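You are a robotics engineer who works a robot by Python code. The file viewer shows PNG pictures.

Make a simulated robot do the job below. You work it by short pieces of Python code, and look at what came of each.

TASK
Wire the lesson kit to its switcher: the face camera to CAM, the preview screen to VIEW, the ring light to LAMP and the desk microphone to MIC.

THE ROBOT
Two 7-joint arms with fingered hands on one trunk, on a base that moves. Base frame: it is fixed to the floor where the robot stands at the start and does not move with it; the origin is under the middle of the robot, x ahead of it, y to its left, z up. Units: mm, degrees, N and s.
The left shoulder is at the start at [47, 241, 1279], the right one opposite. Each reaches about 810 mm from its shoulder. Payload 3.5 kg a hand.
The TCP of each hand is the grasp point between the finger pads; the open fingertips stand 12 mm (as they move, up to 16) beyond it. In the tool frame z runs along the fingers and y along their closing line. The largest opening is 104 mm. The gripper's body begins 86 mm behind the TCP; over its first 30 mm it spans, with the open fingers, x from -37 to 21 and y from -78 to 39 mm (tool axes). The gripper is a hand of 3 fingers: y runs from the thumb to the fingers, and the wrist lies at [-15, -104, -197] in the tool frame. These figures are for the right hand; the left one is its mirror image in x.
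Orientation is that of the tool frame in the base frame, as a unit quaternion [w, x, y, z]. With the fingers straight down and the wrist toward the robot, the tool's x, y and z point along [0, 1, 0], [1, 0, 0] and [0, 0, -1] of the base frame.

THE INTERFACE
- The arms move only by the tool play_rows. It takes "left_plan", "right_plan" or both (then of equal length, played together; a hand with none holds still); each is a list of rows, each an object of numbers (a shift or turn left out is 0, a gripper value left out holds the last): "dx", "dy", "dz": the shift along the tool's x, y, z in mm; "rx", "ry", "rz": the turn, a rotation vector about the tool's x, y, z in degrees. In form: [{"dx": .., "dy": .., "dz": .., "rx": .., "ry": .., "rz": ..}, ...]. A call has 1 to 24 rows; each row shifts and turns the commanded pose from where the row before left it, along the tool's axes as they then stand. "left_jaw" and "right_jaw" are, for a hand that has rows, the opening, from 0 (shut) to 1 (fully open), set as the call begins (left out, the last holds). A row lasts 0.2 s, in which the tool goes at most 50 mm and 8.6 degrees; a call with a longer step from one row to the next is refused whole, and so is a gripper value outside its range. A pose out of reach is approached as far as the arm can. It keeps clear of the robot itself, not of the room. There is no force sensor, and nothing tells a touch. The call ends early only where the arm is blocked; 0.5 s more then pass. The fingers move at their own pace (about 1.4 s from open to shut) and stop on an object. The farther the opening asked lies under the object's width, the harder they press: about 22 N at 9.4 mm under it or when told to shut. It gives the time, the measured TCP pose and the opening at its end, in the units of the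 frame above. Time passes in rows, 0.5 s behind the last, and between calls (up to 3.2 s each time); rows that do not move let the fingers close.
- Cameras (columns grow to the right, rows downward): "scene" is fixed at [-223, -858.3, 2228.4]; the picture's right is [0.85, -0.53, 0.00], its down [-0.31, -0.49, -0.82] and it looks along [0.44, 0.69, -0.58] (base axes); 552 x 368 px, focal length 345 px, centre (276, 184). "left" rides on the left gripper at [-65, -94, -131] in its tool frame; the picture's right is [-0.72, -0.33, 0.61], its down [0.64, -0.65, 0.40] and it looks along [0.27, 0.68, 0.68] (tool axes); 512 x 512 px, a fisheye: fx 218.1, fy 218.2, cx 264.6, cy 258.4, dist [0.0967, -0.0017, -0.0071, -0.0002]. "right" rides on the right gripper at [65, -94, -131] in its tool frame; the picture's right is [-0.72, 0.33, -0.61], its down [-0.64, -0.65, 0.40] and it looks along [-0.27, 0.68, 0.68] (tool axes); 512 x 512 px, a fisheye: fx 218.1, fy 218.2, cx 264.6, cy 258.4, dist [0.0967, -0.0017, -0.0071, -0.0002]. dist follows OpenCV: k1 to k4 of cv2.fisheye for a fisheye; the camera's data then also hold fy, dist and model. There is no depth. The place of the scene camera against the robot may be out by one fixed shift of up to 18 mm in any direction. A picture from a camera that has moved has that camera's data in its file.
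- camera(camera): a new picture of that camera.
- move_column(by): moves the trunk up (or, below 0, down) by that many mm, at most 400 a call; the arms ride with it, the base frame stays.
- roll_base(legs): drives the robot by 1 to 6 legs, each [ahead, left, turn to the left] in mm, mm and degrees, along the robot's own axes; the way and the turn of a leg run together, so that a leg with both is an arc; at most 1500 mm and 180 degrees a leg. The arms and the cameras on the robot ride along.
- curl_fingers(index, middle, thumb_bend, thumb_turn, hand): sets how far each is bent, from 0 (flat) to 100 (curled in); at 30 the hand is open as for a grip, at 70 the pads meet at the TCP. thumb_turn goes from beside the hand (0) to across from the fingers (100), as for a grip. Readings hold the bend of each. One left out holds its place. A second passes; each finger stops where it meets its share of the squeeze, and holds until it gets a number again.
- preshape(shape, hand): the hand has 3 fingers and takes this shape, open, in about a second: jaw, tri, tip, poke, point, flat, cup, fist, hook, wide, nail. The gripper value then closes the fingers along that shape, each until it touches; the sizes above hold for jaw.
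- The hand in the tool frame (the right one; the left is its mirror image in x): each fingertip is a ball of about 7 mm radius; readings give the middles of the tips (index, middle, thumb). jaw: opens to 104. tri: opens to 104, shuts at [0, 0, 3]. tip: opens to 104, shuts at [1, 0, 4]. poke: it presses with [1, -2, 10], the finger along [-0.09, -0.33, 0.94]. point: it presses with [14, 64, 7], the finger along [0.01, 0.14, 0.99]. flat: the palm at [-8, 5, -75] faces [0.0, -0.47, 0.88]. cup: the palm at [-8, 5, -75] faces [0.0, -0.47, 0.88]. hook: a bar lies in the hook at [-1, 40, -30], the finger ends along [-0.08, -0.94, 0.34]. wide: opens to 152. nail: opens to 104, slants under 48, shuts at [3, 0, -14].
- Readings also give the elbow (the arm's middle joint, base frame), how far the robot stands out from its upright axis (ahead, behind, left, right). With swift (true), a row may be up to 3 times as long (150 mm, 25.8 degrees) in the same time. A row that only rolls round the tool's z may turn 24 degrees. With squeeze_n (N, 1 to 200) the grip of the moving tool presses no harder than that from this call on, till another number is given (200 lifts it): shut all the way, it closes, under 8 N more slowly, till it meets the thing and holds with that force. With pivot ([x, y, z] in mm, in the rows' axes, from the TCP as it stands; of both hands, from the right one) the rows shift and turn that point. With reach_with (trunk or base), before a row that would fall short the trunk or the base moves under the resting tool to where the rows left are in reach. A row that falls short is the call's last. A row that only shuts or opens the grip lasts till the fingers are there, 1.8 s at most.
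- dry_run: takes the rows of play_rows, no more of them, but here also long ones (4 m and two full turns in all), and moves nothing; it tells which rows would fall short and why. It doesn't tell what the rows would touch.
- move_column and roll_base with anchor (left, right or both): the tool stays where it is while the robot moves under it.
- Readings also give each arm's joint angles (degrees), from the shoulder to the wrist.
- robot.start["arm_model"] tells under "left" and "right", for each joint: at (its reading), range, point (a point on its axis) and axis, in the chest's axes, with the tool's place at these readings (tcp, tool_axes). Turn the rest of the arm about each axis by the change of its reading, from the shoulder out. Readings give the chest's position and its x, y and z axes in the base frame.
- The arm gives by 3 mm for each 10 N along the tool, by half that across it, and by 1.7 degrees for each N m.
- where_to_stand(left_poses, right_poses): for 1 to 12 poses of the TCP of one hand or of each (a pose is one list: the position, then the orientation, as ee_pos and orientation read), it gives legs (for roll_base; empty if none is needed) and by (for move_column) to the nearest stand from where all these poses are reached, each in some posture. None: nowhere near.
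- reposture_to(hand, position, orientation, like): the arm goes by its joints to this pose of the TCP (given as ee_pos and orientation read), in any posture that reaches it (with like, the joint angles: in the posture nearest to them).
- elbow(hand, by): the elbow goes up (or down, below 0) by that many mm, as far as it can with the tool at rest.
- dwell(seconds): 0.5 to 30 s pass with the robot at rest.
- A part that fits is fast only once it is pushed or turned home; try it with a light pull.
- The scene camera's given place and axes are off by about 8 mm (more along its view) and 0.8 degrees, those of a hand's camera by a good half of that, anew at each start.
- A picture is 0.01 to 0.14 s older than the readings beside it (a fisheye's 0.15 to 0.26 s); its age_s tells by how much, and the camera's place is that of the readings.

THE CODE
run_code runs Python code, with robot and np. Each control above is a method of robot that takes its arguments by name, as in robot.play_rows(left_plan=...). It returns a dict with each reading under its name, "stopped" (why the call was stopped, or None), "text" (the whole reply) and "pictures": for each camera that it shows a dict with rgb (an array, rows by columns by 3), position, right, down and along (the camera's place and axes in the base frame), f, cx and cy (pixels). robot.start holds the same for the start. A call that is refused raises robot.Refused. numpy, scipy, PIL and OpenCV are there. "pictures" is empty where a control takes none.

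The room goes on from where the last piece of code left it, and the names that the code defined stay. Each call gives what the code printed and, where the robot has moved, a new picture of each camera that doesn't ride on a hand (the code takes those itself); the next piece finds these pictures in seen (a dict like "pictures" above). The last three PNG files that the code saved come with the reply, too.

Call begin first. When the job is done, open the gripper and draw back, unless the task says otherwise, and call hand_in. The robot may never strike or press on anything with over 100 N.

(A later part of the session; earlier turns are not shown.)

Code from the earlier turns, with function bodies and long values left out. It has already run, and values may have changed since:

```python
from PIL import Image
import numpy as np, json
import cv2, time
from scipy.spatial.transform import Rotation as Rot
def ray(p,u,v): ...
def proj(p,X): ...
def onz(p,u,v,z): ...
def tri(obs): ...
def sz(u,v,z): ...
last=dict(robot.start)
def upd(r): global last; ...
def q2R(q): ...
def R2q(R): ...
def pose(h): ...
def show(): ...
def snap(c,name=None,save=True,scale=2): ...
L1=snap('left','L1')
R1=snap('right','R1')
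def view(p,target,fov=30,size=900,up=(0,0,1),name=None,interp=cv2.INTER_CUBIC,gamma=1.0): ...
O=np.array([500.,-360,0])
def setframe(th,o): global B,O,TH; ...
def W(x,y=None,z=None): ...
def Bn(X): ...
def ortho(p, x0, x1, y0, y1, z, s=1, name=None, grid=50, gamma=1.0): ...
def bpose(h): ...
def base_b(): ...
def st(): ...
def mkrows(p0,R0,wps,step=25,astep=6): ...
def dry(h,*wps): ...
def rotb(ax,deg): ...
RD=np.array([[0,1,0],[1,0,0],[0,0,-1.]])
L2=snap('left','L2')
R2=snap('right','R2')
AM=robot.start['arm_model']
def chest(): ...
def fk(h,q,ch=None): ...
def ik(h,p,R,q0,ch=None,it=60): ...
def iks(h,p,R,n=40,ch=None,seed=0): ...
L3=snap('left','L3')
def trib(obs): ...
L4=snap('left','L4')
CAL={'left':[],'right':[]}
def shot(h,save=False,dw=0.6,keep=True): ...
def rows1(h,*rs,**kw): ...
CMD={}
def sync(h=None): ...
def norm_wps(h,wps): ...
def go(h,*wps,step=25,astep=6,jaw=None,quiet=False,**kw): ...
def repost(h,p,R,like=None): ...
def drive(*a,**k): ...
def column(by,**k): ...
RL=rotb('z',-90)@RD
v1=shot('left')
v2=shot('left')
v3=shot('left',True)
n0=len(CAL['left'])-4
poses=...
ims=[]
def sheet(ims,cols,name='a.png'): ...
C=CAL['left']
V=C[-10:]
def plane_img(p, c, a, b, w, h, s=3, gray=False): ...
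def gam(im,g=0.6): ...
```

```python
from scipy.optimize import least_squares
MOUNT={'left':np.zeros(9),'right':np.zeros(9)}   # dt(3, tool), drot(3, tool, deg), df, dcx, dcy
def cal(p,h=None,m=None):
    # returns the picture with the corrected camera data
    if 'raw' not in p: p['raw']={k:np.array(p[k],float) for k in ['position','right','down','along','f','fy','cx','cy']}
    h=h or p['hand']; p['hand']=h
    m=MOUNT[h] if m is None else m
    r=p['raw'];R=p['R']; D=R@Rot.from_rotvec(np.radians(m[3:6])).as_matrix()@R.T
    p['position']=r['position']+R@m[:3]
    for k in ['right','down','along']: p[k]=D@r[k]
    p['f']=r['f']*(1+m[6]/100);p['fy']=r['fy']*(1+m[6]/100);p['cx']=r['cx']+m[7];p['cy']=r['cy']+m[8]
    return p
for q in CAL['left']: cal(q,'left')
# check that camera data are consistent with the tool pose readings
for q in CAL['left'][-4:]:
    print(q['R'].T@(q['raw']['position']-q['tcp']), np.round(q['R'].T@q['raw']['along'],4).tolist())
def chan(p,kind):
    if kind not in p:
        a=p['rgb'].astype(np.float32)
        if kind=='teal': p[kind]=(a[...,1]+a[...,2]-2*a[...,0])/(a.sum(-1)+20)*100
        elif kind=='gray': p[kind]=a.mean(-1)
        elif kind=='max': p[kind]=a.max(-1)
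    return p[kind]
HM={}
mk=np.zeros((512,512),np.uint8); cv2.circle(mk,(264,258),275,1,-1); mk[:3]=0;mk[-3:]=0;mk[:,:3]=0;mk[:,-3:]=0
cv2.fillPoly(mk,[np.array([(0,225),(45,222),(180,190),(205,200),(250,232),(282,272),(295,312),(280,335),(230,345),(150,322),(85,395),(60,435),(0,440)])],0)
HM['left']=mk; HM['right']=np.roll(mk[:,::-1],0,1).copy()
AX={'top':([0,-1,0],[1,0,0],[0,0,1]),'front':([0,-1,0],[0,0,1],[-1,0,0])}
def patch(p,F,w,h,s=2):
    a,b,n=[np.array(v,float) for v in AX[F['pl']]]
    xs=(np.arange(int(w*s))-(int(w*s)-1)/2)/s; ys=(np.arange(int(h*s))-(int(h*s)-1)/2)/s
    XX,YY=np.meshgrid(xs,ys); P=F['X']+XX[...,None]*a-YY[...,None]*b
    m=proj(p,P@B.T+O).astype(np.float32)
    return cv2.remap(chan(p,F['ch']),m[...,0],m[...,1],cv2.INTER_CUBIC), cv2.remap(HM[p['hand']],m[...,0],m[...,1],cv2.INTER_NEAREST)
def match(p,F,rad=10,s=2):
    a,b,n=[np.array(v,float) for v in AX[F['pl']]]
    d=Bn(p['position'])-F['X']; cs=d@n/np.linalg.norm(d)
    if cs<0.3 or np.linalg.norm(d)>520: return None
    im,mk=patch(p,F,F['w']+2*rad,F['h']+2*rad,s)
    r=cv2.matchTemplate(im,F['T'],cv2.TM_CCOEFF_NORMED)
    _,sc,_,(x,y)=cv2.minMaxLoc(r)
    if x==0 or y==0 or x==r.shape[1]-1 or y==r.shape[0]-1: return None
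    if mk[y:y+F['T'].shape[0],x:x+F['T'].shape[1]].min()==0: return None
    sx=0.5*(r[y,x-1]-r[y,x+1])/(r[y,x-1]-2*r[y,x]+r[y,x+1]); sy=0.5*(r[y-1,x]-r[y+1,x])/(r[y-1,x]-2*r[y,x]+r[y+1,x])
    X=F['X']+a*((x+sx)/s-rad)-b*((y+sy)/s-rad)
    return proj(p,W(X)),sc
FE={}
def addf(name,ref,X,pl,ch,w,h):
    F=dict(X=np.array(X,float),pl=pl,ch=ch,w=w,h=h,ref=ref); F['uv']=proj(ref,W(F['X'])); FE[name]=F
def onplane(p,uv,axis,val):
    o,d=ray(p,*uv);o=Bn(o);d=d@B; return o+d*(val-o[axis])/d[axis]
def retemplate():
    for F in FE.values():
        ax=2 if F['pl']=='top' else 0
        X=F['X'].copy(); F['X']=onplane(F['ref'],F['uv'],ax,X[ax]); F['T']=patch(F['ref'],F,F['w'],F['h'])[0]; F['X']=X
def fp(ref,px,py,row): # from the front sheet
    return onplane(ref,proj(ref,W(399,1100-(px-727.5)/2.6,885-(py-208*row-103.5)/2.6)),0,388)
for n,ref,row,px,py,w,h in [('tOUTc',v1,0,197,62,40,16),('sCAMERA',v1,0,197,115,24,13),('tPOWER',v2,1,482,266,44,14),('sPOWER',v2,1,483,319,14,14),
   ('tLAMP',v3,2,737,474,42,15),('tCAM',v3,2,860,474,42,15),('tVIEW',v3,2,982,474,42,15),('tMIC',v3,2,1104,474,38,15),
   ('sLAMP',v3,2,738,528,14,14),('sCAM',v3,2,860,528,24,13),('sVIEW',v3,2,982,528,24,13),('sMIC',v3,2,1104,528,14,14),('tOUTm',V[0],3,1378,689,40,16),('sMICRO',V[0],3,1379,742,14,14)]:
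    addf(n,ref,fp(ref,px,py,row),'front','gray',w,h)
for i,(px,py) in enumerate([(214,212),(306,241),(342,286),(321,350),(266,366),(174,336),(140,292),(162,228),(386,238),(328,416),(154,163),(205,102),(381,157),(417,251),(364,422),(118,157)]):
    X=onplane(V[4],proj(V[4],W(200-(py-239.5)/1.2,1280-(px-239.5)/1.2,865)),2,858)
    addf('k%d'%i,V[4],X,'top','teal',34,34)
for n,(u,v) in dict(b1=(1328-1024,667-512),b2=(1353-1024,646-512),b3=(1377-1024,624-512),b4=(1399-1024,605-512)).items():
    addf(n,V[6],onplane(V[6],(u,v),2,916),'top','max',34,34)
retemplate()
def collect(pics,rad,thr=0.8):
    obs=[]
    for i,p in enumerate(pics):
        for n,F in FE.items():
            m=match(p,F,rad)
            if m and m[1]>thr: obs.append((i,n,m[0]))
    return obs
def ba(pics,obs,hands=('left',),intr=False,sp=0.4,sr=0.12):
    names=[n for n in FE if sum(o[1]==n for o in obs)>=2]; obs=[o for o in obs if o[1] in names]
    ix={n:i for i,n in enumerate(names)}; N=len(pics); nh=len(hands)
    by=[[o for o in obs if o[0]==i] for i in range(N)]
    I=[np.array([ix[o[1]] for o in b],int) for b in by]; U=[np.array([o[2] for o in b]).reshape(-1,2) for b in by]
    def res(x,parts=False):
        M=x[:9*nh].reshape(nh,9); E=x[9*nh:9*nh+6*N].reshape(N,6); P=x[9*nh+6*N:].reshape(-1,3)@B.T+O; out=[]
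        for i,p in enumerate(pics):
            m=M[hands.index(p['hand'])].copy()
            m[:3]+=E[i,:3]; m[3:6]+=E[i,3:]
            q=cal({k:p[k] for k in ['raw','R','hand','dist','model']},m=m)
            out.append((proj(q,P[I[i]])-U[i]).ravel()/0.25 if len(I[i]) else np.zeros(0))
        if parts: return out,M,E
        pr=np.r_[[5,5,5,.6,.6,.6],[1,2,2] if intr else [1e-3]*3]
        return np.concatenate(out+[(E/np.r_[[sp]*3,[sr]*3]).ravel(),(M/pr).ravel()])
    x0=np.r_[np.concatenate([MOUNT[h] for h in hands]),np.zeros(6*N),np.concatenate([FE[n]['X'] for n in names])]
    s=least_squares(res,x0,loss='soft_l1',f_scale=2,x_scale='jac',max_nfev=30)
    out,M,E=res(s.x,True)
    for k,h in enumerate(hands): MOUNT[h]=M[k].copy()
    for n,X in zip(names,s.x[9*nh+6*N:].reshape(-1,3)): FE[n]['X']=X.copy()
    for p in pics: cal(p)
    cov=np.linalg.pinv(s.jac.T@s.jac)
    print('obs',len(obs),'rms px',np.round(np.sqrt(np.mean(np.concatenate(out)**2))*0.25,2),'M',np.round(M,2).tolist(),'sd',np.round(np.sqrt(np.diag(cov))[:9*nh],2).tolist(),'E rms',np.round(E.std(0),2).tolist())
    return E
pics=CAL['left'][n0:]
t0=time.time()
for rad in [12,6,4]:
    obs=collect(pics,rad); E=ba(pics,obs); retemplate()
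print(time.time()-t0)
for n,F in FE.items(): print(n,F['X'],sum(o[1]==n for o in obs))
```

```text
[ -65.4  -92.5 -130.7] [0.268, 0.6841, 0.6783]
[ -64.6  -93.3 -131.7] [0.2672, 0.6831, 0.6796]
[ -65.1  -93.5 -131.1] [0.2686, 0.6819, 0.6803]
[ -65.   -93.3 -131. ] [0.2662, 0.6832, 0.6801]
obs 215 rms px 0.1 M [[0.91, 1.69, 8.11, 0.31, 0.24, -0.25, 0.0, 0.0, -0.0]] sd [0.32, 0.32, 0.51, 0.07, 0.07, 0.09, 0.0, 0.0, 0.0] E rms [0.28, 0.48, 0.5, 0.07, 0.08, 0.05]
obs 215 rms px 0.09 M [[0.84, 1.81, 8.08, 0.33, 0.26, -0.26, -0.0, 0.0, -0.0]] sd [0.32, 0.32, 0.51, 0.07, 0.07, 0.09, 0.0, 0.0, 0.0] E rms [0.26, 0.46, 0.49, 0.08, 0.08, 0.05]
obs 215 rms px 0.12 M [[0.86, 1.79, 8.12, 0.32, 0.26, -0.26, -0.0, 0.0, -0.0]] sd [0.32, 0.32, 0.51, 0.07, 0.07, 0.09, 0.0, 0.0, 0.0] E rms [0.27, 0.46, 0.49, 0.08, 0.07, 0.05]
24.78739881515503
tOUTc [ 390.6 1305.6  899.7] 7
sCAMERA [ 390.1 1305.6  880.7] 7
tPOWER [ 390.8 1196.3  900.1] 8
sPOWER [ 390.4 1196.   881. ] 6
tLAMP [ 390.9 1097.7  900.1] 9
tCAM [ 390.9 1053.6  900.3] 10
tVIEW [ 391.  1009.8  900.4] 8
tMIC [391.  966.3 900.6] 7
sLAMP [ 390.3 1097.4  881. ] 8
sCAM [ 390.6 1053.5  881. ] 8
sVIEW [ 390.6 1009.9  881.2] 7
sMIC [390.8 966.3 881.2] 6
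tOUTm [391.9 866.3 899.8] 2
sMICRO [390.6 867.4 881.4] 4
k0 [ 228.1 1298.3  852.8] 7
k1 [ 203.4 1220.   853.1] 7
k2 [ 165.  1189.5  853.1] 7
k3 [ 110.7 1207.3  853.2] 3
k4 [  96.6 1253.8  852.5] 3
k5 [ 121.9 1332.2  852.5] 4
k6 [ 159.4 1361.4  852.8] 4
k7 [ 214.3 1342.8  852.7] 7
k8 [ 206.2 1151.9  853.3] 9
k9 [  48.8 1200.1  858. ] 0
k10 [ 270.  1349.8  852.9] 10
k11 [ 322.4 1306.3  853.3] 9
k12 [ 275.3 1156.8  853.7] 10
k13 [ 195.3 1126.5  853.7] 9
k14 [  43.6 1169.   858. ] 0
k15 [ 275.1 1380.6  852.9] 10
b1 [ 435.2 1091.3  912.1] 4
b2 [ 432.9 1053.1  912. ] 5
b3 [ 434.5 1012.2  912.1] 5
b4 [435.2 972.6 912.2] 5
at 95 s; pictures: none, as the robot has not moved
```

```python
for q in [L1,L2,L3,L4]+CAL['left']: cal(q,'left')
def s(i,x,y): return (V[i],x%512,y%512)
print('card TL',trib([s(2,1124,79),s(3,1642,110),s(4,126,625),(L1,849/2,507/2)]))
print('card BL',trib([s(2,1385,90),s(3,1841,74),s(4,287,633),s(5,976,616),(L1,459,359)]))
print('base back L',trib([s(1,930,163),s(2,1299,194),s(3,1790,173),s(4,231,701),s(5,857,637)]))
print('supp bottom',trib([s(2,1288,166),s(3,1783,150),s(4,226,678),s(5,870,609)]))
print('supp top',trib([s(2,1194,70),s(3,1687,90),s(4,163,622)]))
print('ring c',trib([s(7,1746,626),s(8,157,1168),s(9,764,1140),(L2,343,177)]))
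print('lens',trib([(L3,765/2,80/2),(L4,630/2,163/2),s(4,103,908)]))
print('camhead corner',trib([(L3,617/2,82/2),(L4,451/2,177/2),(L2,604/2,498/2)]))
print('screen TL',trib([s(0,294,68),s(9,949,1098),(L1,773/2,277/2)]))
print('screen BL',trib([s(0,333,109),s(9,956,1145),(L1,800/2,352/2)]))
print('screen TR',trib([s(0,344,48),(L1,882/2,196/2)]))
print('mic top',trib([s(0,336,127),s(1,783,60),s(9,947,1162),(L1,778/2,384/2)]))
print('c2 BL',trib([(L1,979/2,394/2),(R1,416/2,639/2)]))
print('card TR',trib([(R1,570/2,817/2),(R2,746/2,869/2)]),'card BR',trib([(R1,345/2,898/2),(R2,538/2,943/2)]))
print('wall back',Bn(onz(CAL['left'][2],700/2,305/2,851)),'wall left',Bn(onz(CAL['left'][4],800/2,280/2,851)),Bn(onz(CAL['left'][4],600/2,415/2,851)))
print('front edge',Bn(onz(CAL['left'][7],700/2,475/2,851)),Bn(onz(CAL['left'][7],520/2,300/2,851)),Bn(onz(CAL['left'][7],800/2,578/2,851)))
ortho(CAL['left'][2],50,560,1400,1850,857,2.2,'a.png',50)
ortho(CAL['left'][4],50,450,1450,1850,857,2.5,'b.png',50)
```

```text
card TL (array([ 252.1,  929.8, 1111. ]), [3.4, 4.4, 2.0, 0.1])
card BL (array([104.3, 946.8, 853.2]), [2.2, 1.6, 0.2, 3.1, 1.6])
base back L (array([291.5, 927.2, 854.8]), [2.0, 1.1, 2.1, 1.6, 1.6])
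supp bottom (array([265.8, 869.4, 867.2]), [5.8, 5.2, 7.0, 0.3])
supp top (array([ 215.3,  920.8, 1053. ]), [2.9, 6.8, 5.2])
ring c (array([ 441.7, 1194.8, 1141.1]), [0.6, 1.2, 1.3, 2.2])
lens (array([ 378.5, 1311.8, 1030. ]), [1.6, 2.7, 1.7])
camhead corner (array([ 454.6, 1345.9, 1053.2]), [2.2, 1.4, 2.7])
screen TL (array([ 435.7,  831.9, 1149.2]), [2.1, 2.3, 0.6])
screen BL (array([ 434.7,  833.9, 1053.9]), [4.2, 2.2, 5.4])
screen TR (array([ 432.7,  685.6, 1146.2]), [0.1, 0.1])
mic top (array([ 437.8,  862.9, 1025.8]), [1.8, 2.2, 0.2, 0.3])
c2 BL (array([341.1, 629.5, 872.7]), [2.7, 2.7])
card TR (array([ 192.5,  529.8, 1126.7]), [0.6, 0.6]) card BR (array([ 51.1, 539.6, 859.8]), [1.6, 1.6])
wall back [ 556.4 1537.7  851. ] wall left [ 384.5 1850.9  851. ] [ 203.  1855.3  851. ]
front edge [  -7.1 1306.5  851. ] [ -7.9 885.8 851. ] [ -10.8 1410.2  851. ]
at 95 s; pictures: a.png, b.png
```

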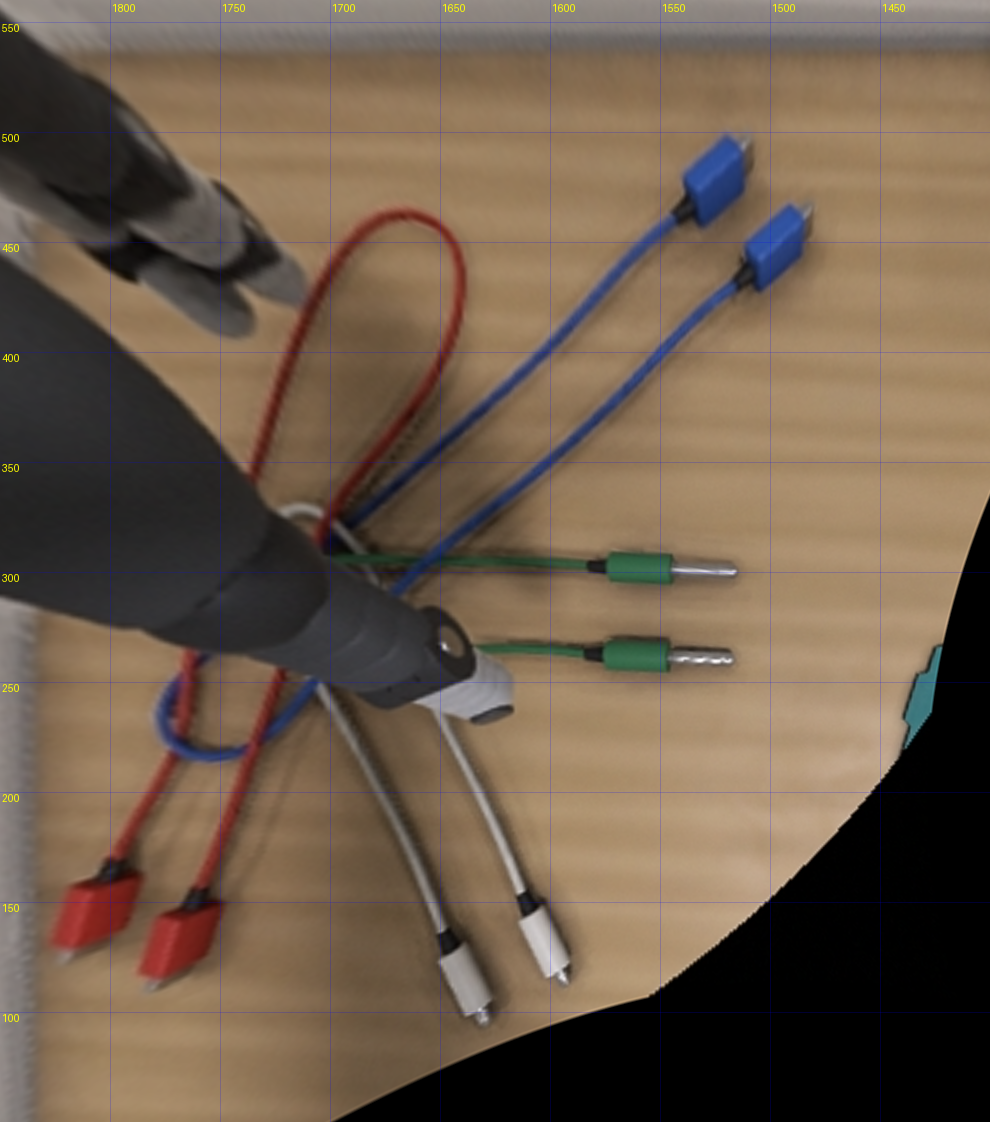

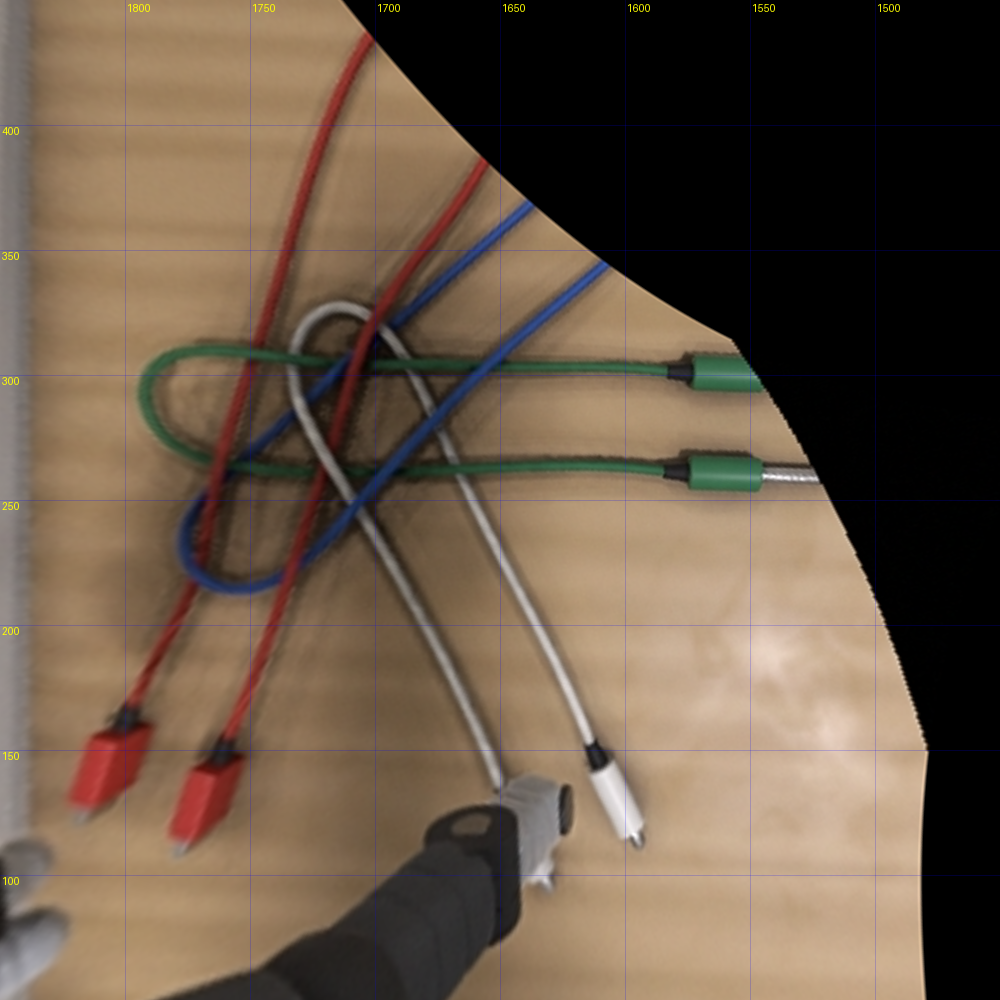

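```python
from scipy.spatial import cKDTree
ZT=851.
def quad(a,b,d,st=8):
    a,b,d=[np.array(v,float) for v in(a,b,d)]
    n=int(np.linalg.norm(b-a)/st)+2;m=int(np.linalg.norm(d-a)/st)+2
    return (a+np.linspace(0,1,n)[:,None,None]*(b-a)+np.linspace(0,1,m)[None,:,None]*(d-a)).reshape(-1,3)
def box(x0,x1,y0,y1,z0,z1,st=8):
    return np.vstack([quad([x0,y0,z],[x1,y0,z],[x0,y1,z],st) for z in(z0,z1)]+[quad([x,y0,z0],[x,y1,z0],[x,y0,z1],st) for x in(x0,x1)]+[quad([x0,y,z0],[x1,y,z0],[x0,y,z1],st) for y in(y0,y1)])
OB={'card':np.vstack([quad([104,947,853],[50,543,853],[254,928,1113]),quad([272,875,853],[232,600,853],[222,882,1055])]),
 'card2':quad([335,632,853],[330,230,853],[490,632,1113]),
 'boxes':np.vstack([box(390,480,y-35,y+35,851,911) for y in(1305.6,1196,867.4,757.7)]+[box(390,480,938,1126,851,912)]),
 'ring':np.vstack([[[442+dx,1195+r*np.cos(a),1141+r*np.sin(a)] for a in np.linspace(0,6.3,50) for r,dx in((58,0),(48,-10),(38,0))]]),
 'stalks':np.vstack([box(433,445,y-6,y+6,911,z) for y,z in((1196,1085),(1305.6,1000),(757.7,1060))]),
 'camhead':np.vstack([box(412,456,1265,1347,1000,1058),box(378,415,1286,1330,1008,1052)]),
 'mic':box(418,458,846,886,930,1032),'screen':box(428,446,684,834,1048,1152),
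 'wall':np.vstack([quad([545,300,851],[545,1850,851],[545,300,1600],15),quad([-500,1842,851],[545,1842,851],[-500,1842,1600],15)]),
 'cab':box(-500,-20,1345,1842,600,885,15)}
KD={k:cKDTree(v) for k,v in OB.items()}
def hand_spheres(h,P,T,open_=0.2):
    s=1 if h=='right' else -1; o=open_*52
    L=[((-15,-104,-197),46),((-15,-71,-153),42),((-10,-40,-105),34),((-5,0,-80),28),((-3,22+o*.3,-55),21),((-3,20+o*.6,-28),18),((0,-48,-75),24),((0,-25-o*.6,-35),14),((65,-94,-140),25),((35,-85,-150),22)]
    return [(P+T@(np.array(c)*[s,1,1]),r,n) for (c,r),n in zip(L,['wrist','roll','palm','palm2','knuckle','finger','thumb','thumb2','cam','cammount'])]
def spheres(h,q,ch=None,open_=0.2):
    P,T,pts,_=fk(h,q,ch); S=hand_spheres(h,P,T,open_)
    for t in np.linspace(0,1,8): S.append((pts[3]*(1-t)+pts[5]*t,55-10*t,'fore'))
    for t in np.linspace(0.2,1,6): S.append((pts[1]*(1-t)+pts[3]*t,58,'upper'))
    return S
def clear_s(S,n=3):
    C_=np.array([s[0] for s in S]);r=np.array([s[1] for s in S]);out=[]
    for k,t in KD.items():
        d=t.query(C_)[0]-r;i=d.argmin();out.append((round(d[i]),k,S[i][2]))
    d=np.where(C_[:,0]>-60,C_[:,2]-r-ZT,999); i=d.argmin(); out.append((round(d[i]),'table',S[i][2]))
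    out.sort();return out[:n]
def clr(h,q=None,**k): return clear_s(spheres(h,last[h+'_joint angles'] if q is None else q,**k))
def armarm(ql=None,qr=None):
    A=spheres('left',last['left_joint angles'] if ql is None else ql);Bq=spheres('right',last['right_joint angles'] if qr is None else qr)
    return min((round(np.linalg.norm(a[0]-b[0])-a[1]-b[1]),a[2],b[2]) for a in A for b in Bq)
def sim(h,*wps,q=None,verbose=True,open_=0.2):
    p0,R0,w=norm_wps(h,wps); q=np.array(last[h+'_joint angles'] if q is None else q,float); lo,hi=np.array(AM[h]['range']).T
    for p1,R1 in w:
        rv=Rot.from_matrix(R0.T@R1).as_rotvec(); n=max(1,int(max(np.linalg.norm(p1-p0)/25,np.degrees(np.linalg.norm(rv))/8))); worst=(999,);allok=True;aa=(999,)
        for t in np.linspace(0,1,n+1)[1:]:
            q,ok=ik(h,p0+(p1-p0)*t,R0@Rot.from_rotvec(rv*t).as_matrix(),q); allok&=ok
            worst=min(worst,clr(h,q,open_=open_)[0]); aa=min(aa,armarm(**{'q'+h[0]:q}))
        if verbose: print(p1,'ok' if allok else 'FAIL','q',np.round(q).astype(int).tolist(),'margin',round(np.min(np.minimum(q-lo,hi-q))),'clear',worst,'arms',aa)
        p0,R0=p1,R1
    return q
print(clr('left'),clr('right'))
go('left',([200,1480,1050],RD))
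rp=[([230,1100,1200],RD),([260,1150,1060],RD),([300,1130,980],rotb('z',30)@rotb('y',-15)@RD),([310,1180,950],rotb('z',60)@rotb('y',-15)@RD),([250,1200,980],rotb('z',80)@RD),([280,1150,960],rotb('z',15)@rotb('y',-35)@RD),([320,1060,950],rotb('z',0)@rotb('y',-35)@RD),([330,1070,950],rotb('z',-20)@rotb('y',-20)@RD)]
sim('right',*rp)
```

```text
[(145, 'camhead', 'finger'), (155, 'table', 'thumb2'), (193, 'boxes', 'finger')] [(151, 'card', 'finger'), (210, 'screen', 'finger'), (236, 'wall', 'knuckle')]
left at [ 200.5 1481.9 1051.2] err [0.5 1.9 1.2] [-0.3 -0.   0.3] w 15.6 q [96.0, 93.4, -116.1, 119.4, 52.5, -40.0, 43.6]
[ 230. 1100. 1200.] ok q [99, 7, -89, 107, -120, 96, -82] margin 19 clear (151, 'card', 'finger') arms (245, 'cam', 'cam')
[ 260. 1150. 1060.] ok q [85, -4, -101, 88, -134, 83, -81] margin 19 clear (126, 'ring', 'knuckle') arms (161, 'cam', 'cam')
[ 300. 1130.  980.] FAIL q [83, 5, -121, 89, -162, 48, -79] margin 2 clear (76, 'card', 'fore') arms (180, 'cam', 'cam')
[ 310. 1180.  950.] FAIL q [79, -1, -123, 64, -153, 7, -110] margin 11 clear (34, 'card', 'fore') arms (275, 'cam', 'cam')
[ 250. 1200.  980.] FAIL q [100, -20, -145, 65, -162, -14, -76] margin 2 clear (65, 'card', 'fore') arms (197, 'finger', 'knuckle')
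[ 280. 1150.  960.] FAIL q [85, -21, -145, 84, -162, 78, -33] margin 2 clear (76, 'card', 'fore') arms (217, 'cam', 'cam')
[ 320. 1060.  950.] FAIL q [83, -12, -145, 83, -162, 83, -33] margin 2 clear (83, 'card', 'roll') arms (238, 'cam', 'cam')
[ 330. 1070.  950.] ok q [82, -14, -134, 69, -140, 79, -47] margin 9 clear (69, 'boxes', 'finger') arms (252, 'cam', 'cam')
at 98 s; pictures: scene
```

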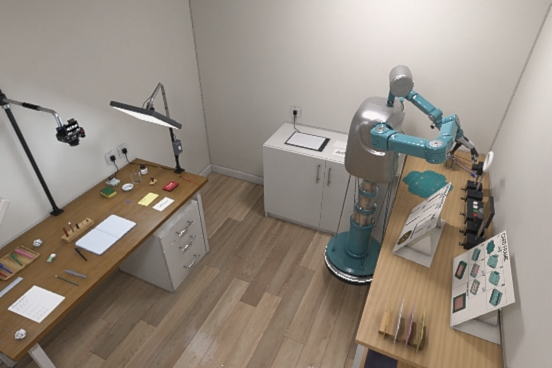

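```python
def locate(p,rad=8,thr=0.8,verbose=True,fix_rot=False):
    # pose error of a picture against the map (shift in bench frame, turn about the camera)
    ob=[(n,match(p,F,rad)) for n,F in FE.items()]; ob=[(n,m[0]) for n,m in ob if m and m[1]>thr]
    if len(ob)<3: 
        if verbose: print('few',len(ob))
        return None
    P=np.array([W(FE[n]['X']) for n,_ in ob]);U=np.array([u for _,u in ob])
    def mk(x):
        q={k:p[k] for k in['f','fy','cx','cy','dist','model']}; D=Rot.from_rotvec(B@np.radians(x[3:])).as_matrix()
        q['position']=p['position']+B@x[:3]
        for k in['right','down','along']: q[k]=D@p[k]
        return q
    s=least_squares(lambda x:np.r_[((proj(mk(x),P)-U)/0.2).ravel(),x[:3]/5,x[3:]/(0.1 if fix_rot else 0.5)],np.zeros(6),loss='soft_l1',f_scale=2)
    if verbose: print(len(ob),'shift',np.round(s.x[:3],2).tolist(),'rot',np.round(s.x[3:],2).tolist(),'rms',round(np.sqrt(np.mean((proj(mk(s.x),P)-U)**2)),2))
    return s.x,mk(s.x)
for q in [L1,L2]+CAL['left'][:10]: print(q.get('base'),end=' '); locate(q)
for p,R in rp[1:]:
    print(p)
    for m,q,e in iks('right',p,R,20)[:3]: print('  ',round(m),q,e,clr('right',q)[0])
```

```text
None few 0
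None few 0
[1258.5, 391.1, -57.1] 6 shift [0.35, 0.6, -0.5] rot [-0.13, 0.11, -0.1] rms 0.1
[1258.5, 391.1, -57.1] 6 shift [-0.84, -1.26, -1.91] rot [-0.03, 0.02, -0.06] rms 0.07
[1258.5, 391.1, -57.1] few 0
[1258.5, 391.1, -57.1] few 0
[1258.5, 391.1, -57.1] few 0
[1258.5, 391.1, -57.1] few 0
[1258.5, 391.1, -57.1] 17 shift [0.71, 0.25, 1.82] rot [0.01, 0.26, -0.14] rms 0.82
[1258.5, 391.1, -57.1] 4 shift [-0.85, -0.11, 4.36] rot [-0.24, 0.35, 0.13] rms 0.31
[1294.8, 350.0, -57.2] 14 shift [-0.06, 0.48, 0.04] rot [-0.11, 0.16, 0.08] rms 0.09
[1294.8, 350.0, -57.2] 9 shift [-0.34, -0.58, 0.96] rot [-0.03, 0.09, 0.01] rms 0.06
[260, 1150, 1060]
   19 [  73.9   -2.9  -89.5   87.7 -145.3   90.9  -90. ] [ 131.1  856.1 1262.9] (126, 'ring', 'knuckle')
   18 [  88.5   -4.8 -105.    87.7 -130.7   80.3  -78.2] [ 143.5  864.8 1330. ] (126, 'ring', 'knuckle')
   17 [  91.3   -5.6 -108.    87.7   51.9  -77.9  103.8] [ 143.7  868.6 1343.1] (126, 'ring', 'knuckle')
[300, 1130, 980]
   33 [  73.3   10.  -107.9   88.9   13.4  -50.7   86.4] [ 129.2  786.4 1250.3] (69, 'card', 'fore')
   2 [ 13.1 -21.  -22.3  88.9  -8.1 -55.4  -8.9] [ -75.1  929.6 1088.9] (93, 'card', 'wrist')
   2 [ 13.1 -21.  -22.3  88.9  -8.1 -55.4  -8.9] [ -75.1  929.6 1088.9] (93, 'card', 'wrist')
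[310, 1180, 950]
   22 [  79.4   -0.8 -123.8   64.3   24.7   -7.1   72.8] [ 136.7  840.2 1274.5] (34, 'card', 'fore')
   18 [ 37.2  -5.2 -45.   64.3  40.4 -44.4 -25.2] [  34.5  859.  1123.8] (36, 'card', 'fore')
   5 [ 28.7 -18.2 -20.5  64.3  27.  -53.8 -43.5] [  -3.1  915.1 1115. ] (53, 'card', 'fore')
[250, 1200, 980]
   14 [ 47.4  -8.7 -54.4  64.2  48.7 -65.5 -29.4] [  67.1  880.3 1160.7] (77, 'card', 'fore')
   11 [  92.5  -11.6 -132.9   64.3  136.6  -17.4  -32.7] [ 137.6  893.3 1338.7] (112, 'card', 'fore')
   2 [ 36.1 -20.9 -29.4  64.2  26.5 -76.4 -44.2] [  21.4  932.3 1140.9] (100, 'card', 'fore')
[280, 1150, 960]
   27 [ 46.9   4.4 -96.1  83.7 -29.9 -69.4  96.3] [  57.4  817.1 1139.1] (99, 'card', 'fore')
   22 [  20.5   -0.8  -62.2   83.7  132.    50.8 -109.6] [ -46.2  840.9 1074.8] (106, 'table', 'thumb2')
   9 [  53.     3.3 -104.    83.7  155.    72.5  -77.4] [  76.7  822.3 1159.9] (97, 'card', 'fore')
[320, 1060, 950]
   33 [ 45.8  10.1 -92.1  83.2 -29.6 -76.3 100.1] [  54.1  786.9 1137.2] (71, 'card', 'fore')
   32 [  55.8    8.6 -105.7   83.2  -20.2  -80.8  110.1] [  85.3  794.  1170.8] (69, 'card', 'fore')
   25 [  19.1    2.   -54.6   83.2  127.7   56.4 -104.5] [ -49.7  824.3 1072.2] (72, 'card', 'roll')
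[330, 1070, 950]
   20 [ 56.1  -3.  -93.6  69.1  -0.1 -89.  105.1] [  87.7  856.3 1178.8] (69, 'boxes', 'finger')
   13 [  75.    -9.3 -122.6   69.  -151.4   83.6  -54.2] [ 122.4  884.4 1255.1] (69, 'boxes', 'finger')
   13 [  30.7  -10.5  -54.4   69.   141.8   79.4 -101.9] [   0.4  889.4 1107.5] (69, 'boxes', 'finger')
at 98 s; pictures: none, as the robot has not moved
```

```python
go('right',([170,1000,1290],RD),jaw=0.15)
s_=iks('right',[170,1000,1290],RD,30)
for m,q,e in s_[:6]: print('  ',round(m),q,e)
```

```text
right at [ 170.2 1000.6 1287.1] err [ 0.2  0.6 -2.9] [-0.  -0.1  0. ] w 20.7 q [113.1, 25.1, -81.8, 128.0, -100.8, 99.9, -79.0]
   16 [ 152.1   18.4 -118.6  127.7   96.   -60.8  102.4] [   5.   739.8 1608.4]
   15 [ 113.3   25.   -81.6  127.7 -100.5  100.   -79.1] [ 110.8  709.4 1467.3]
   11 [ 108.9   24.3  -77.5  127.8   77.5 -104.2  100. ] [ 118.7  712.6 1449. ]
   8 [ 162.1   12.1 -127.8  127.7  -77.6   48.8  -80. ] [ -34.6  769.9 1635.9]
   7 [ 105.3   23.5  -74.   127.7 -104.2  107.8  -80.9] [ 124.5  716.5 1433.7]
   2 [ 100.    21.9  -69.1  127.7 -107.   113.   -82.5] [ 132.   724.1 1410.5]
at 99 s; pictures: scene
```

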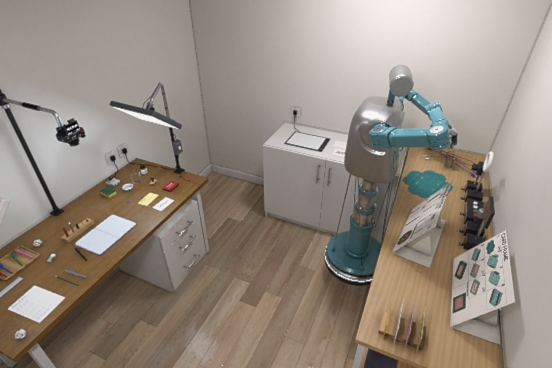

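```python
Rr=rotb('z',45)@RD
s_=iks('right',[210,1060,1260],Rr,30)
for m,q,e in s_[:6]: print('  ',round(m),q,e)
q0=[q for m,q,e in s_ if q[5]<0][0]
rp=[([210,1060,1260],Rr),([250,1130,1080],Rr),([300,1130,990],rotb('z',30)@rotb('y',-15)@RD),([290,1190,980],rotb('z',60)@rotb('y',-15)@RD),([230,1200,1020],rotb('z',75)@RD),([270,1150,980],rotb('z',20)@rotb('y',-35)@RD),([320,1070,960],rotb('z',0)@rotb('y',-35)@RD),([320,1070,960],rotb('z',-15)@rotb('y',-20)@RD),([250,1100,1000],rotb('x',25)@rotb('y',-10)@RD),([250,1080,1040],rotb('x',-15)@rotb('y',-10)@RD)]
sv=CMD['right'];CMD['right']=rp[0]; sim('right',*rp,q=q0); CMD['right']=sv
```

```text
28 [  95.4   25.6  -74.2  116.  -106.4   78.4 -133.3] [ 129.3  705.9 1384.4]
   28 [  89.1   23.6  -67.3  116.  -109.6   84.5 -135.4] [ 133.4  714.7 1356.5]
   26 [ 84.9  21.8 -62.6 116.   67.9 -88.8  43. ] [ 135.   722.9 1337.1]
   5 [ 156.1    4.6 -141.6  116.   -46.5   12.6 -154.1] [  -1.3  804.4 1622.1]
   4 [  65.3    6.5  -40.3  116.  -129.2  111.4 -150.4] [ 125.2  795.9 1243.8]
   2 [  64.     5.   -38.8  116.    49.1 -113.    28.1] [ 123.   803.1 1237.9]
[ 210. 1060. 1260.] ok q [85, 22, -63, 116, 68, -89, 43] margin 26 clear (184, 'card', 'upper') arms (320, 'upper', 'cam')
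[ 250. 1130. 1080.] ok q [68, 12, -79, 99, 45, -70, 40] margin 35 clear (113, 'card', 'upper') arms (259, 'cam', 'cam')
[ 300. 1130.  990.] ok q [53, 12, -81, 90, 9, -56, 59] margin 35 clear (72, 'card', 'fore') arms (255, 'cam', 'cam')
[ 290. 1190.  980.] ok q [67, 6, -97, 73, 45, -25, 28] margin 29 clear (48, 'card', 'fore') arms (258, 'finger', 'knuckle')
[ 230. 1200. 1020.] ok q [84, 0, -108, 77, 80, -34, 8] margin 23 clear (84, 'card', 'fore') arms (214, 'cam', 'knuckle')
[ 270. 1150.  980.] ok q [46, 8, -94, 90, -30, -66, 91] margin 31 clear (93, 'card', 'fore') arms (226, 'cam', 'knuckle')
[ 320. 1070.  960.] ok q [44, 9, -88, 83, -31, -76, 97] margin 32 clear (79, 'card', 'fore') arms (259, 'cam', 'cam')
[ 320. 1070.  960.] ok q [44, 0, -78, 76, -16, -87, 90] margin 23 clear (83, 'boxes', 'finger') arms (247, 'cam', 'cam')
[ 250. 1100. 1000.] ok q [38, 18, -72, 107, -3, -70, 91] margin 37 clear (90, 'card', 'roll') arms (243, 'cam', 'cam')
[ 250. 1080. 1040.] ok q [54, 1, -81, 97, 2, -107, 70] margin 8 clear (101, 'card', 'palm') arms (198, 'cam', 'cam')
at 99 s; pictures: none, as the robot has not moved
```

```python
def sgo(h,*wps,chunk=60,achunk=20,minc=25,mina=15,open_=0.2,ignore=(),**kw):
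    _,_,w=norm_wps(h,wps); worst=(999,)
    for p1,R1 in w:
        p0,R0=CMD[h]; rv=Rot.from_matrix(R0.T@R1).as_rotvec()
        n=max(1,int(np.ceil(max(np.linalg.norm(p1-p0)/chunk,np.degrees(np.linalg.norm(rv))/achunk))))
        for t in np.linspace(0,1,n+1)[1:]:
            p=p0+(p1-p0)*t;R=R0@Rot.from_rotvec(rv*t).as_matrix()
            q,ok=ik(h,p,R,last[h+'_joint angles'])
            c=[x for x in clear_s(spheres(h,q,open_=open_),12) if x[1] not in ignore][0]; a=armarm(**{'q'+h[0]:q})
            if c[0]<minc or a[0]<mina: raise RuntimeError('too close %s %s at %s q %s'%(c,a,p,q))
            go(h,(p,R),quiet=True,**kw)
            worst=min(worst,[x for x in clear_s(spheres(h,last[h+'_joint angles'],open_=open_),12) if x[1] not in ignore][0])
    pp,RR_=bpose(h); print(h,'at',pp,'err',pp-p1,'w',last[h+'_width'],'q',last[h+'_joint angles'],'min clear',worst)
go('right',rp[0])
repost('right',*rp[0],like=q0)
def shot(h,save=False,dw=0.6,keep=True):
    if dw: upd(robot.dwell(seconds=dw))
    q=snap(h,save=save); q['base']=list(last['robot x, y, heading']); cal(q,h)
    q['other']={k:bpose(k) for k in['left','right']}
    if keep: CAL[h].append(q)
    return q
ims=[]
for w in rp[1:]:
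    sgo('right',w); ims.append(shot('right')['rgb'])
sheet(ims,3)
```

```text
right at [ 212.  1060.1 1258.6] err [ 2.   0.1 -1.4] [-0.4  0.2  0.4] w 16.0 q [101.3, 26.6, -80.9, 115.3, -103.2, 72.5, -132.7]
right at [ 210.7 1059.1 1261. ] q [84.0, 21.8, -62.0, 116.5, 67.2, -89.3, 42.8] elb [ 131.8  721.8 1332.8]
right at [ 221.  1078.1 1218.3] err [1.  0.6 3.3] [-0.1 -0.2  0.1] w 16.0 q [80.0, 19.5, -66.4, 113.9, 60.8, -85.4, 42.2]
right at [ 229.  1097.5 1173.5] err [-1.   2.5  3.5] [ 0.  -0.2  0.1] w 16.0 q [75.5, 17.3, -70.6, 110.6, 54.3, -81.1, 41.7]
right at [ 239.1 1113.7 1128. ] err [-0.9  1.2  3. ] [ 0.  -0.2  0.1] w 16.0 q [71.2, 15.1, -74.2, 105.7, 48.6, -76.1, 40.4]
right at [ 248.3 1129.1 1079.7] err [-1.7 -0.9 -0.3] w 16.0 q [67.1, 12.2, -77.2, 99.1, 43.8, -70.8, 38.9] min clear (111, 'card', 'upper')
right at [ 299.2 1130.4  989.9] err [-0.8  0.4 -0.1] w 16.0 q [52.3, 11.6, -79.7, 89.8, 9.7, -56.2, 57.5] min clear (72, 'card', 'fore')
right at [ 289.2 1190.6  979.3] err [-0.8  0.6 -0.7] w 16.0 q [66.0, 6.5, -95.2, 73.7, 44.8, -25.8, 26.8] min clear (48, 'card', 'fore')
right at [ 256.9 1194.2 1000. ] err [-3.1 -0.8  0. ] [-0.1 -0.2 -0.1] w 16.0 q [75.0, 4.5, -101.5, 78.0, 61.0, -31.3, 19.1]
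right at [ 229.9 1198.8 1020.7] err [-0.1 -1.2  0.7] w 16.0 q [80.1, 1.3, -102.1, 78.4, 75.7, -38.6, 7.3] min clear (82, 'card', 'fore')
right at [ 269.1 1149.9  980.3] err [-0.9 -0.1  0.3] w 16.0 q [41.2, 8.3, -87.6, 90.7, -32.7, -63.7, 85.9] min clear (92, 'card', 'fore')
right at [ 319.1 1069.7  961.4] err [-0.9 -0.3  1.4] w 16.0 q [38.5, 8.6, -81.3, 83.9, -35.6, -73.0, 91.7] min clear (81, 'card', 'fore')
right at [ 318.1 1070.2  960.3] err [-1.9  0.2  0.3] w 16.0 q [39.8, -1.1, -71.8, 76.9, -21.8, -85.2, 85.5] min clear (82, 'boxes', 'finger')
right at [ 248.9 1098.8  999.7] err [-1.1 -1.2 -0.3] w 16.0 q [32.7, 15.5, -65.7, 106.9, -4.8, -70.1, 84.5] min clear (90, 'card', 'roll')
right at [ 250.6 1079.5 1040.4] err [ 0.6 -0.5  0.4] w 16.0 q [48.5, 0.0, -75.0, 97.6, -4.4, -107.1, 63.3] min clear (110, 'card', 'upper')
at 133 s; pictures: scene, a.png
```

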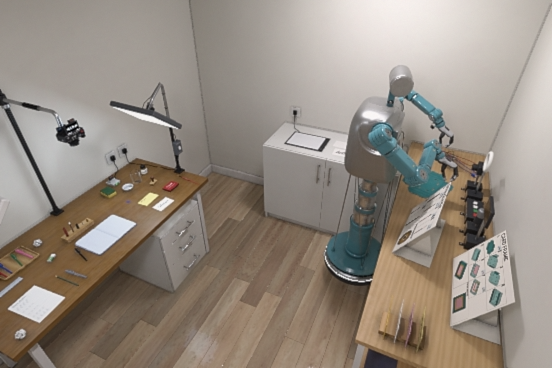

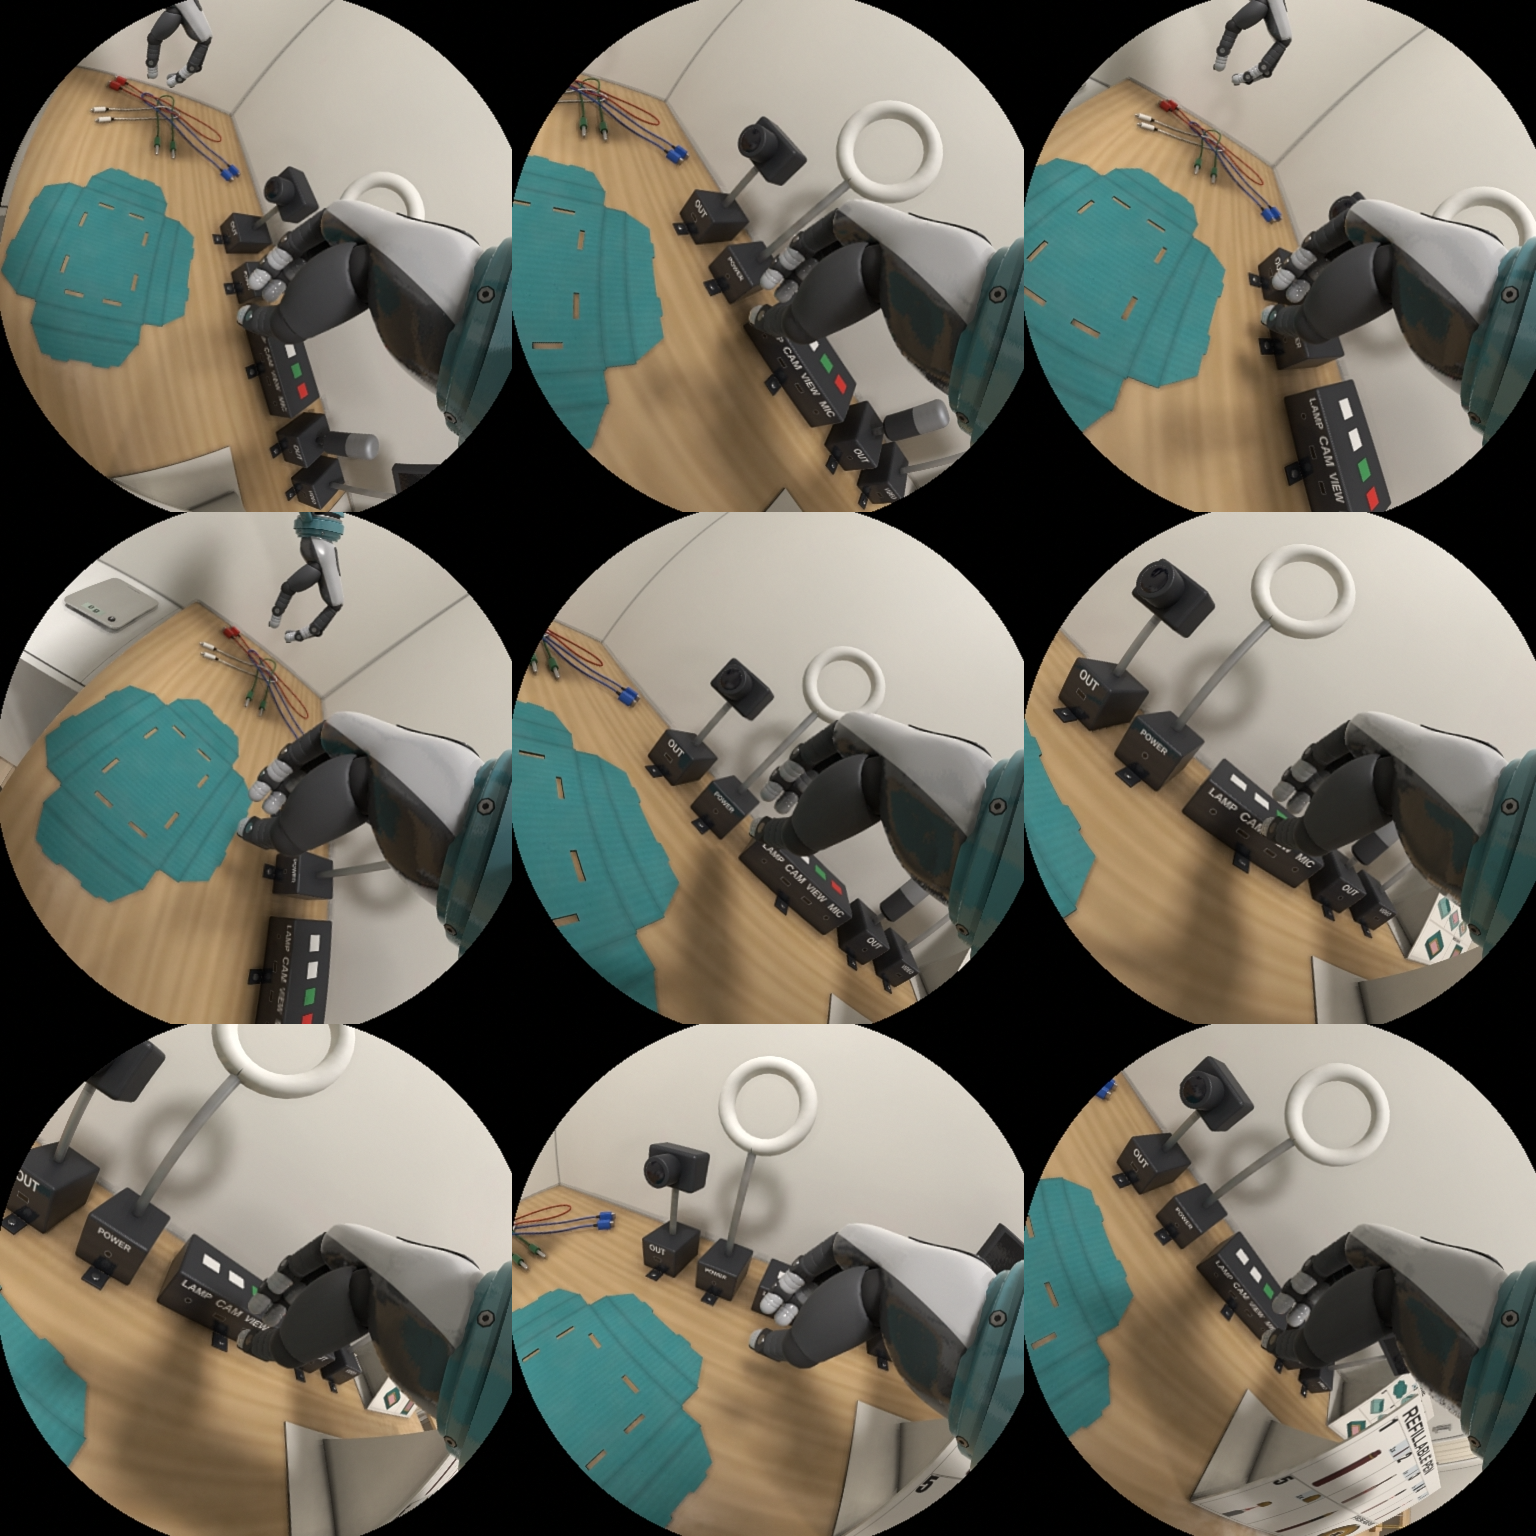

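```python
mk=np.zeros((512,512),np.uint8); cv2.circle(mk,(264,258),275,1,-1); mk[:3]=0;mk[-3:]=0;mk[:,:3]=0;mk[:,-3:]=0
cv2.fillPoly(mk,[np.array([(512,225),(475,232),(335,192),(310,205),(270,238),(240,272),(230,312),(245,335),(295,345),(370,322),(430,395),(455,450),(512,450)])],0)
HM['right']=mk
pics=CAL['left'][n0:]+CAL['right']
for rad in [12,5]:
    obs=collect(pics,rad); E=ba(pics,obs,hands=('left','right')); retemplate()
for n,F in FE.items():
    if n[0] in 's': print(n,F['X'],sum(o[1]==n for o in obs))
print(np.round(E,2))
sheet([gam(plane_img(q,[390.6,820,885],[0,-1,0],[0,0,1],240,80,4)) for q in [V[0],V[1],CAL['right'][0],CAL['right'][1],CAL['right'][4]]],1)
```

```text
obs 364 rms px 0.12 M [[0.53, 1.51, 7.63, 0.31, 0.34, -0.2, -0.0, -0.0, -0.0], [-4.14, 3.12, 3.02, 0.14, -0.39, 0.13, 0.0, -0.0, -0.0]] sd [0.27, 0.29, 0.43, 0.07, 0.06, 0.08, 0.0, 0.0, 0.0, 0.35, 0.36, 0.49, 0.08, 0.07, 0.08, 0.0, 0.0, 0.0] E rms [0.38, 0.4, 0.5, 0.08, 0.06, 0.06]
obs 364 rms px 0.12 M [[0.63, 1.53, 7.51, 0.32, 0.31, -0.2, -0.0, -0.0, -0.0], [-4.11, 3.01, 3.04, 0.12, -0.39, 0.13, 0.0, -0.0, -0.0]] sd [0.27, 0.29, 0.43, 0.07, 0.06, 0.08, 0.0, 0.0, 0.0, 0.35, 0.36, 0.49, 0.08, 0.07, 0.08, 0.0, 0.0, 0.0] E rms [0.41, 0.41, 0.5, 0.08, 0.06, 0.06]
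sCAMERA [ 390.  1305.8  881.2] 10
sPOWER [ 390.3 1196.   881.2] 9
sLAMP [ 390.3 1097.2  880.9] 11
sCAM [ 390.6 1053.2  880.8] 12
sVIEW [ 390.7 1009.3  880.9] 9
sMIC [390.9 965.5 880.8] 7
sMICRO [391.  865.6 880.6] 7
[[ 0.5 -0.1 -0.1  0.1  0.  -0.1]
 [-0.1  0.2 -0.5 -0.1 -0.   0. ]
 [-0.  -0.5 -0.7  0.1  0.   0.1]
 [ 0.3 -0.2  0.4  0.1 -0.1  0. ]
 [-0.7  1.4  0.5 -0.1 -0.   0.1]
 [-0.7  0.3  0.4  0.1 -0.1 -0.1]
 [-0.1  0.   0.2  0.  -0.   0. ]
 [-0.1 -0.2 -0.7  0.1  0.1 -0.1]
 [-0.2  0.  -0.6 -0.1  0.1  0.1]
 [ 0.2 -0.1  0.6  0.  -0.1 -0.1]
 [ 0.  -0.7 -0.6 -0.  -0.  -0. ]
 [ 0.1 -0.1  0.3  0.  -0.   0. ]
 [ 0.3  0.   0.3 -0.1  0.1 -0. ]
 [ 0.4  0.4  0.3 -0.   0.1  0. ]
 [-0.3 -0.  -0.1  0.  -0.1  0. ]
 [ 0.1  0.2 -1.3 -0.1 -0.  -0. ]
 [-0.2 -0.4 -0.2  0.1 -0.   0. ]
 [-0.4 -0.1  0.7  0.1  0.  -0. ]
 [ 0.9 -0.5  0.3  0.1  0.  -0.1]
 [-0.8  0.  -0.1 -0.  -0.1 -0. ]
 [ 0.3  0.1  0.  -0.   0.   0. ]
 [ 0.4  0.5  0.4 -0.1  0.1 -0. ]
 [ 0.1  0.3  0.  -0.1  0.   0.1]]
at 133 s; pictures: a.png
```

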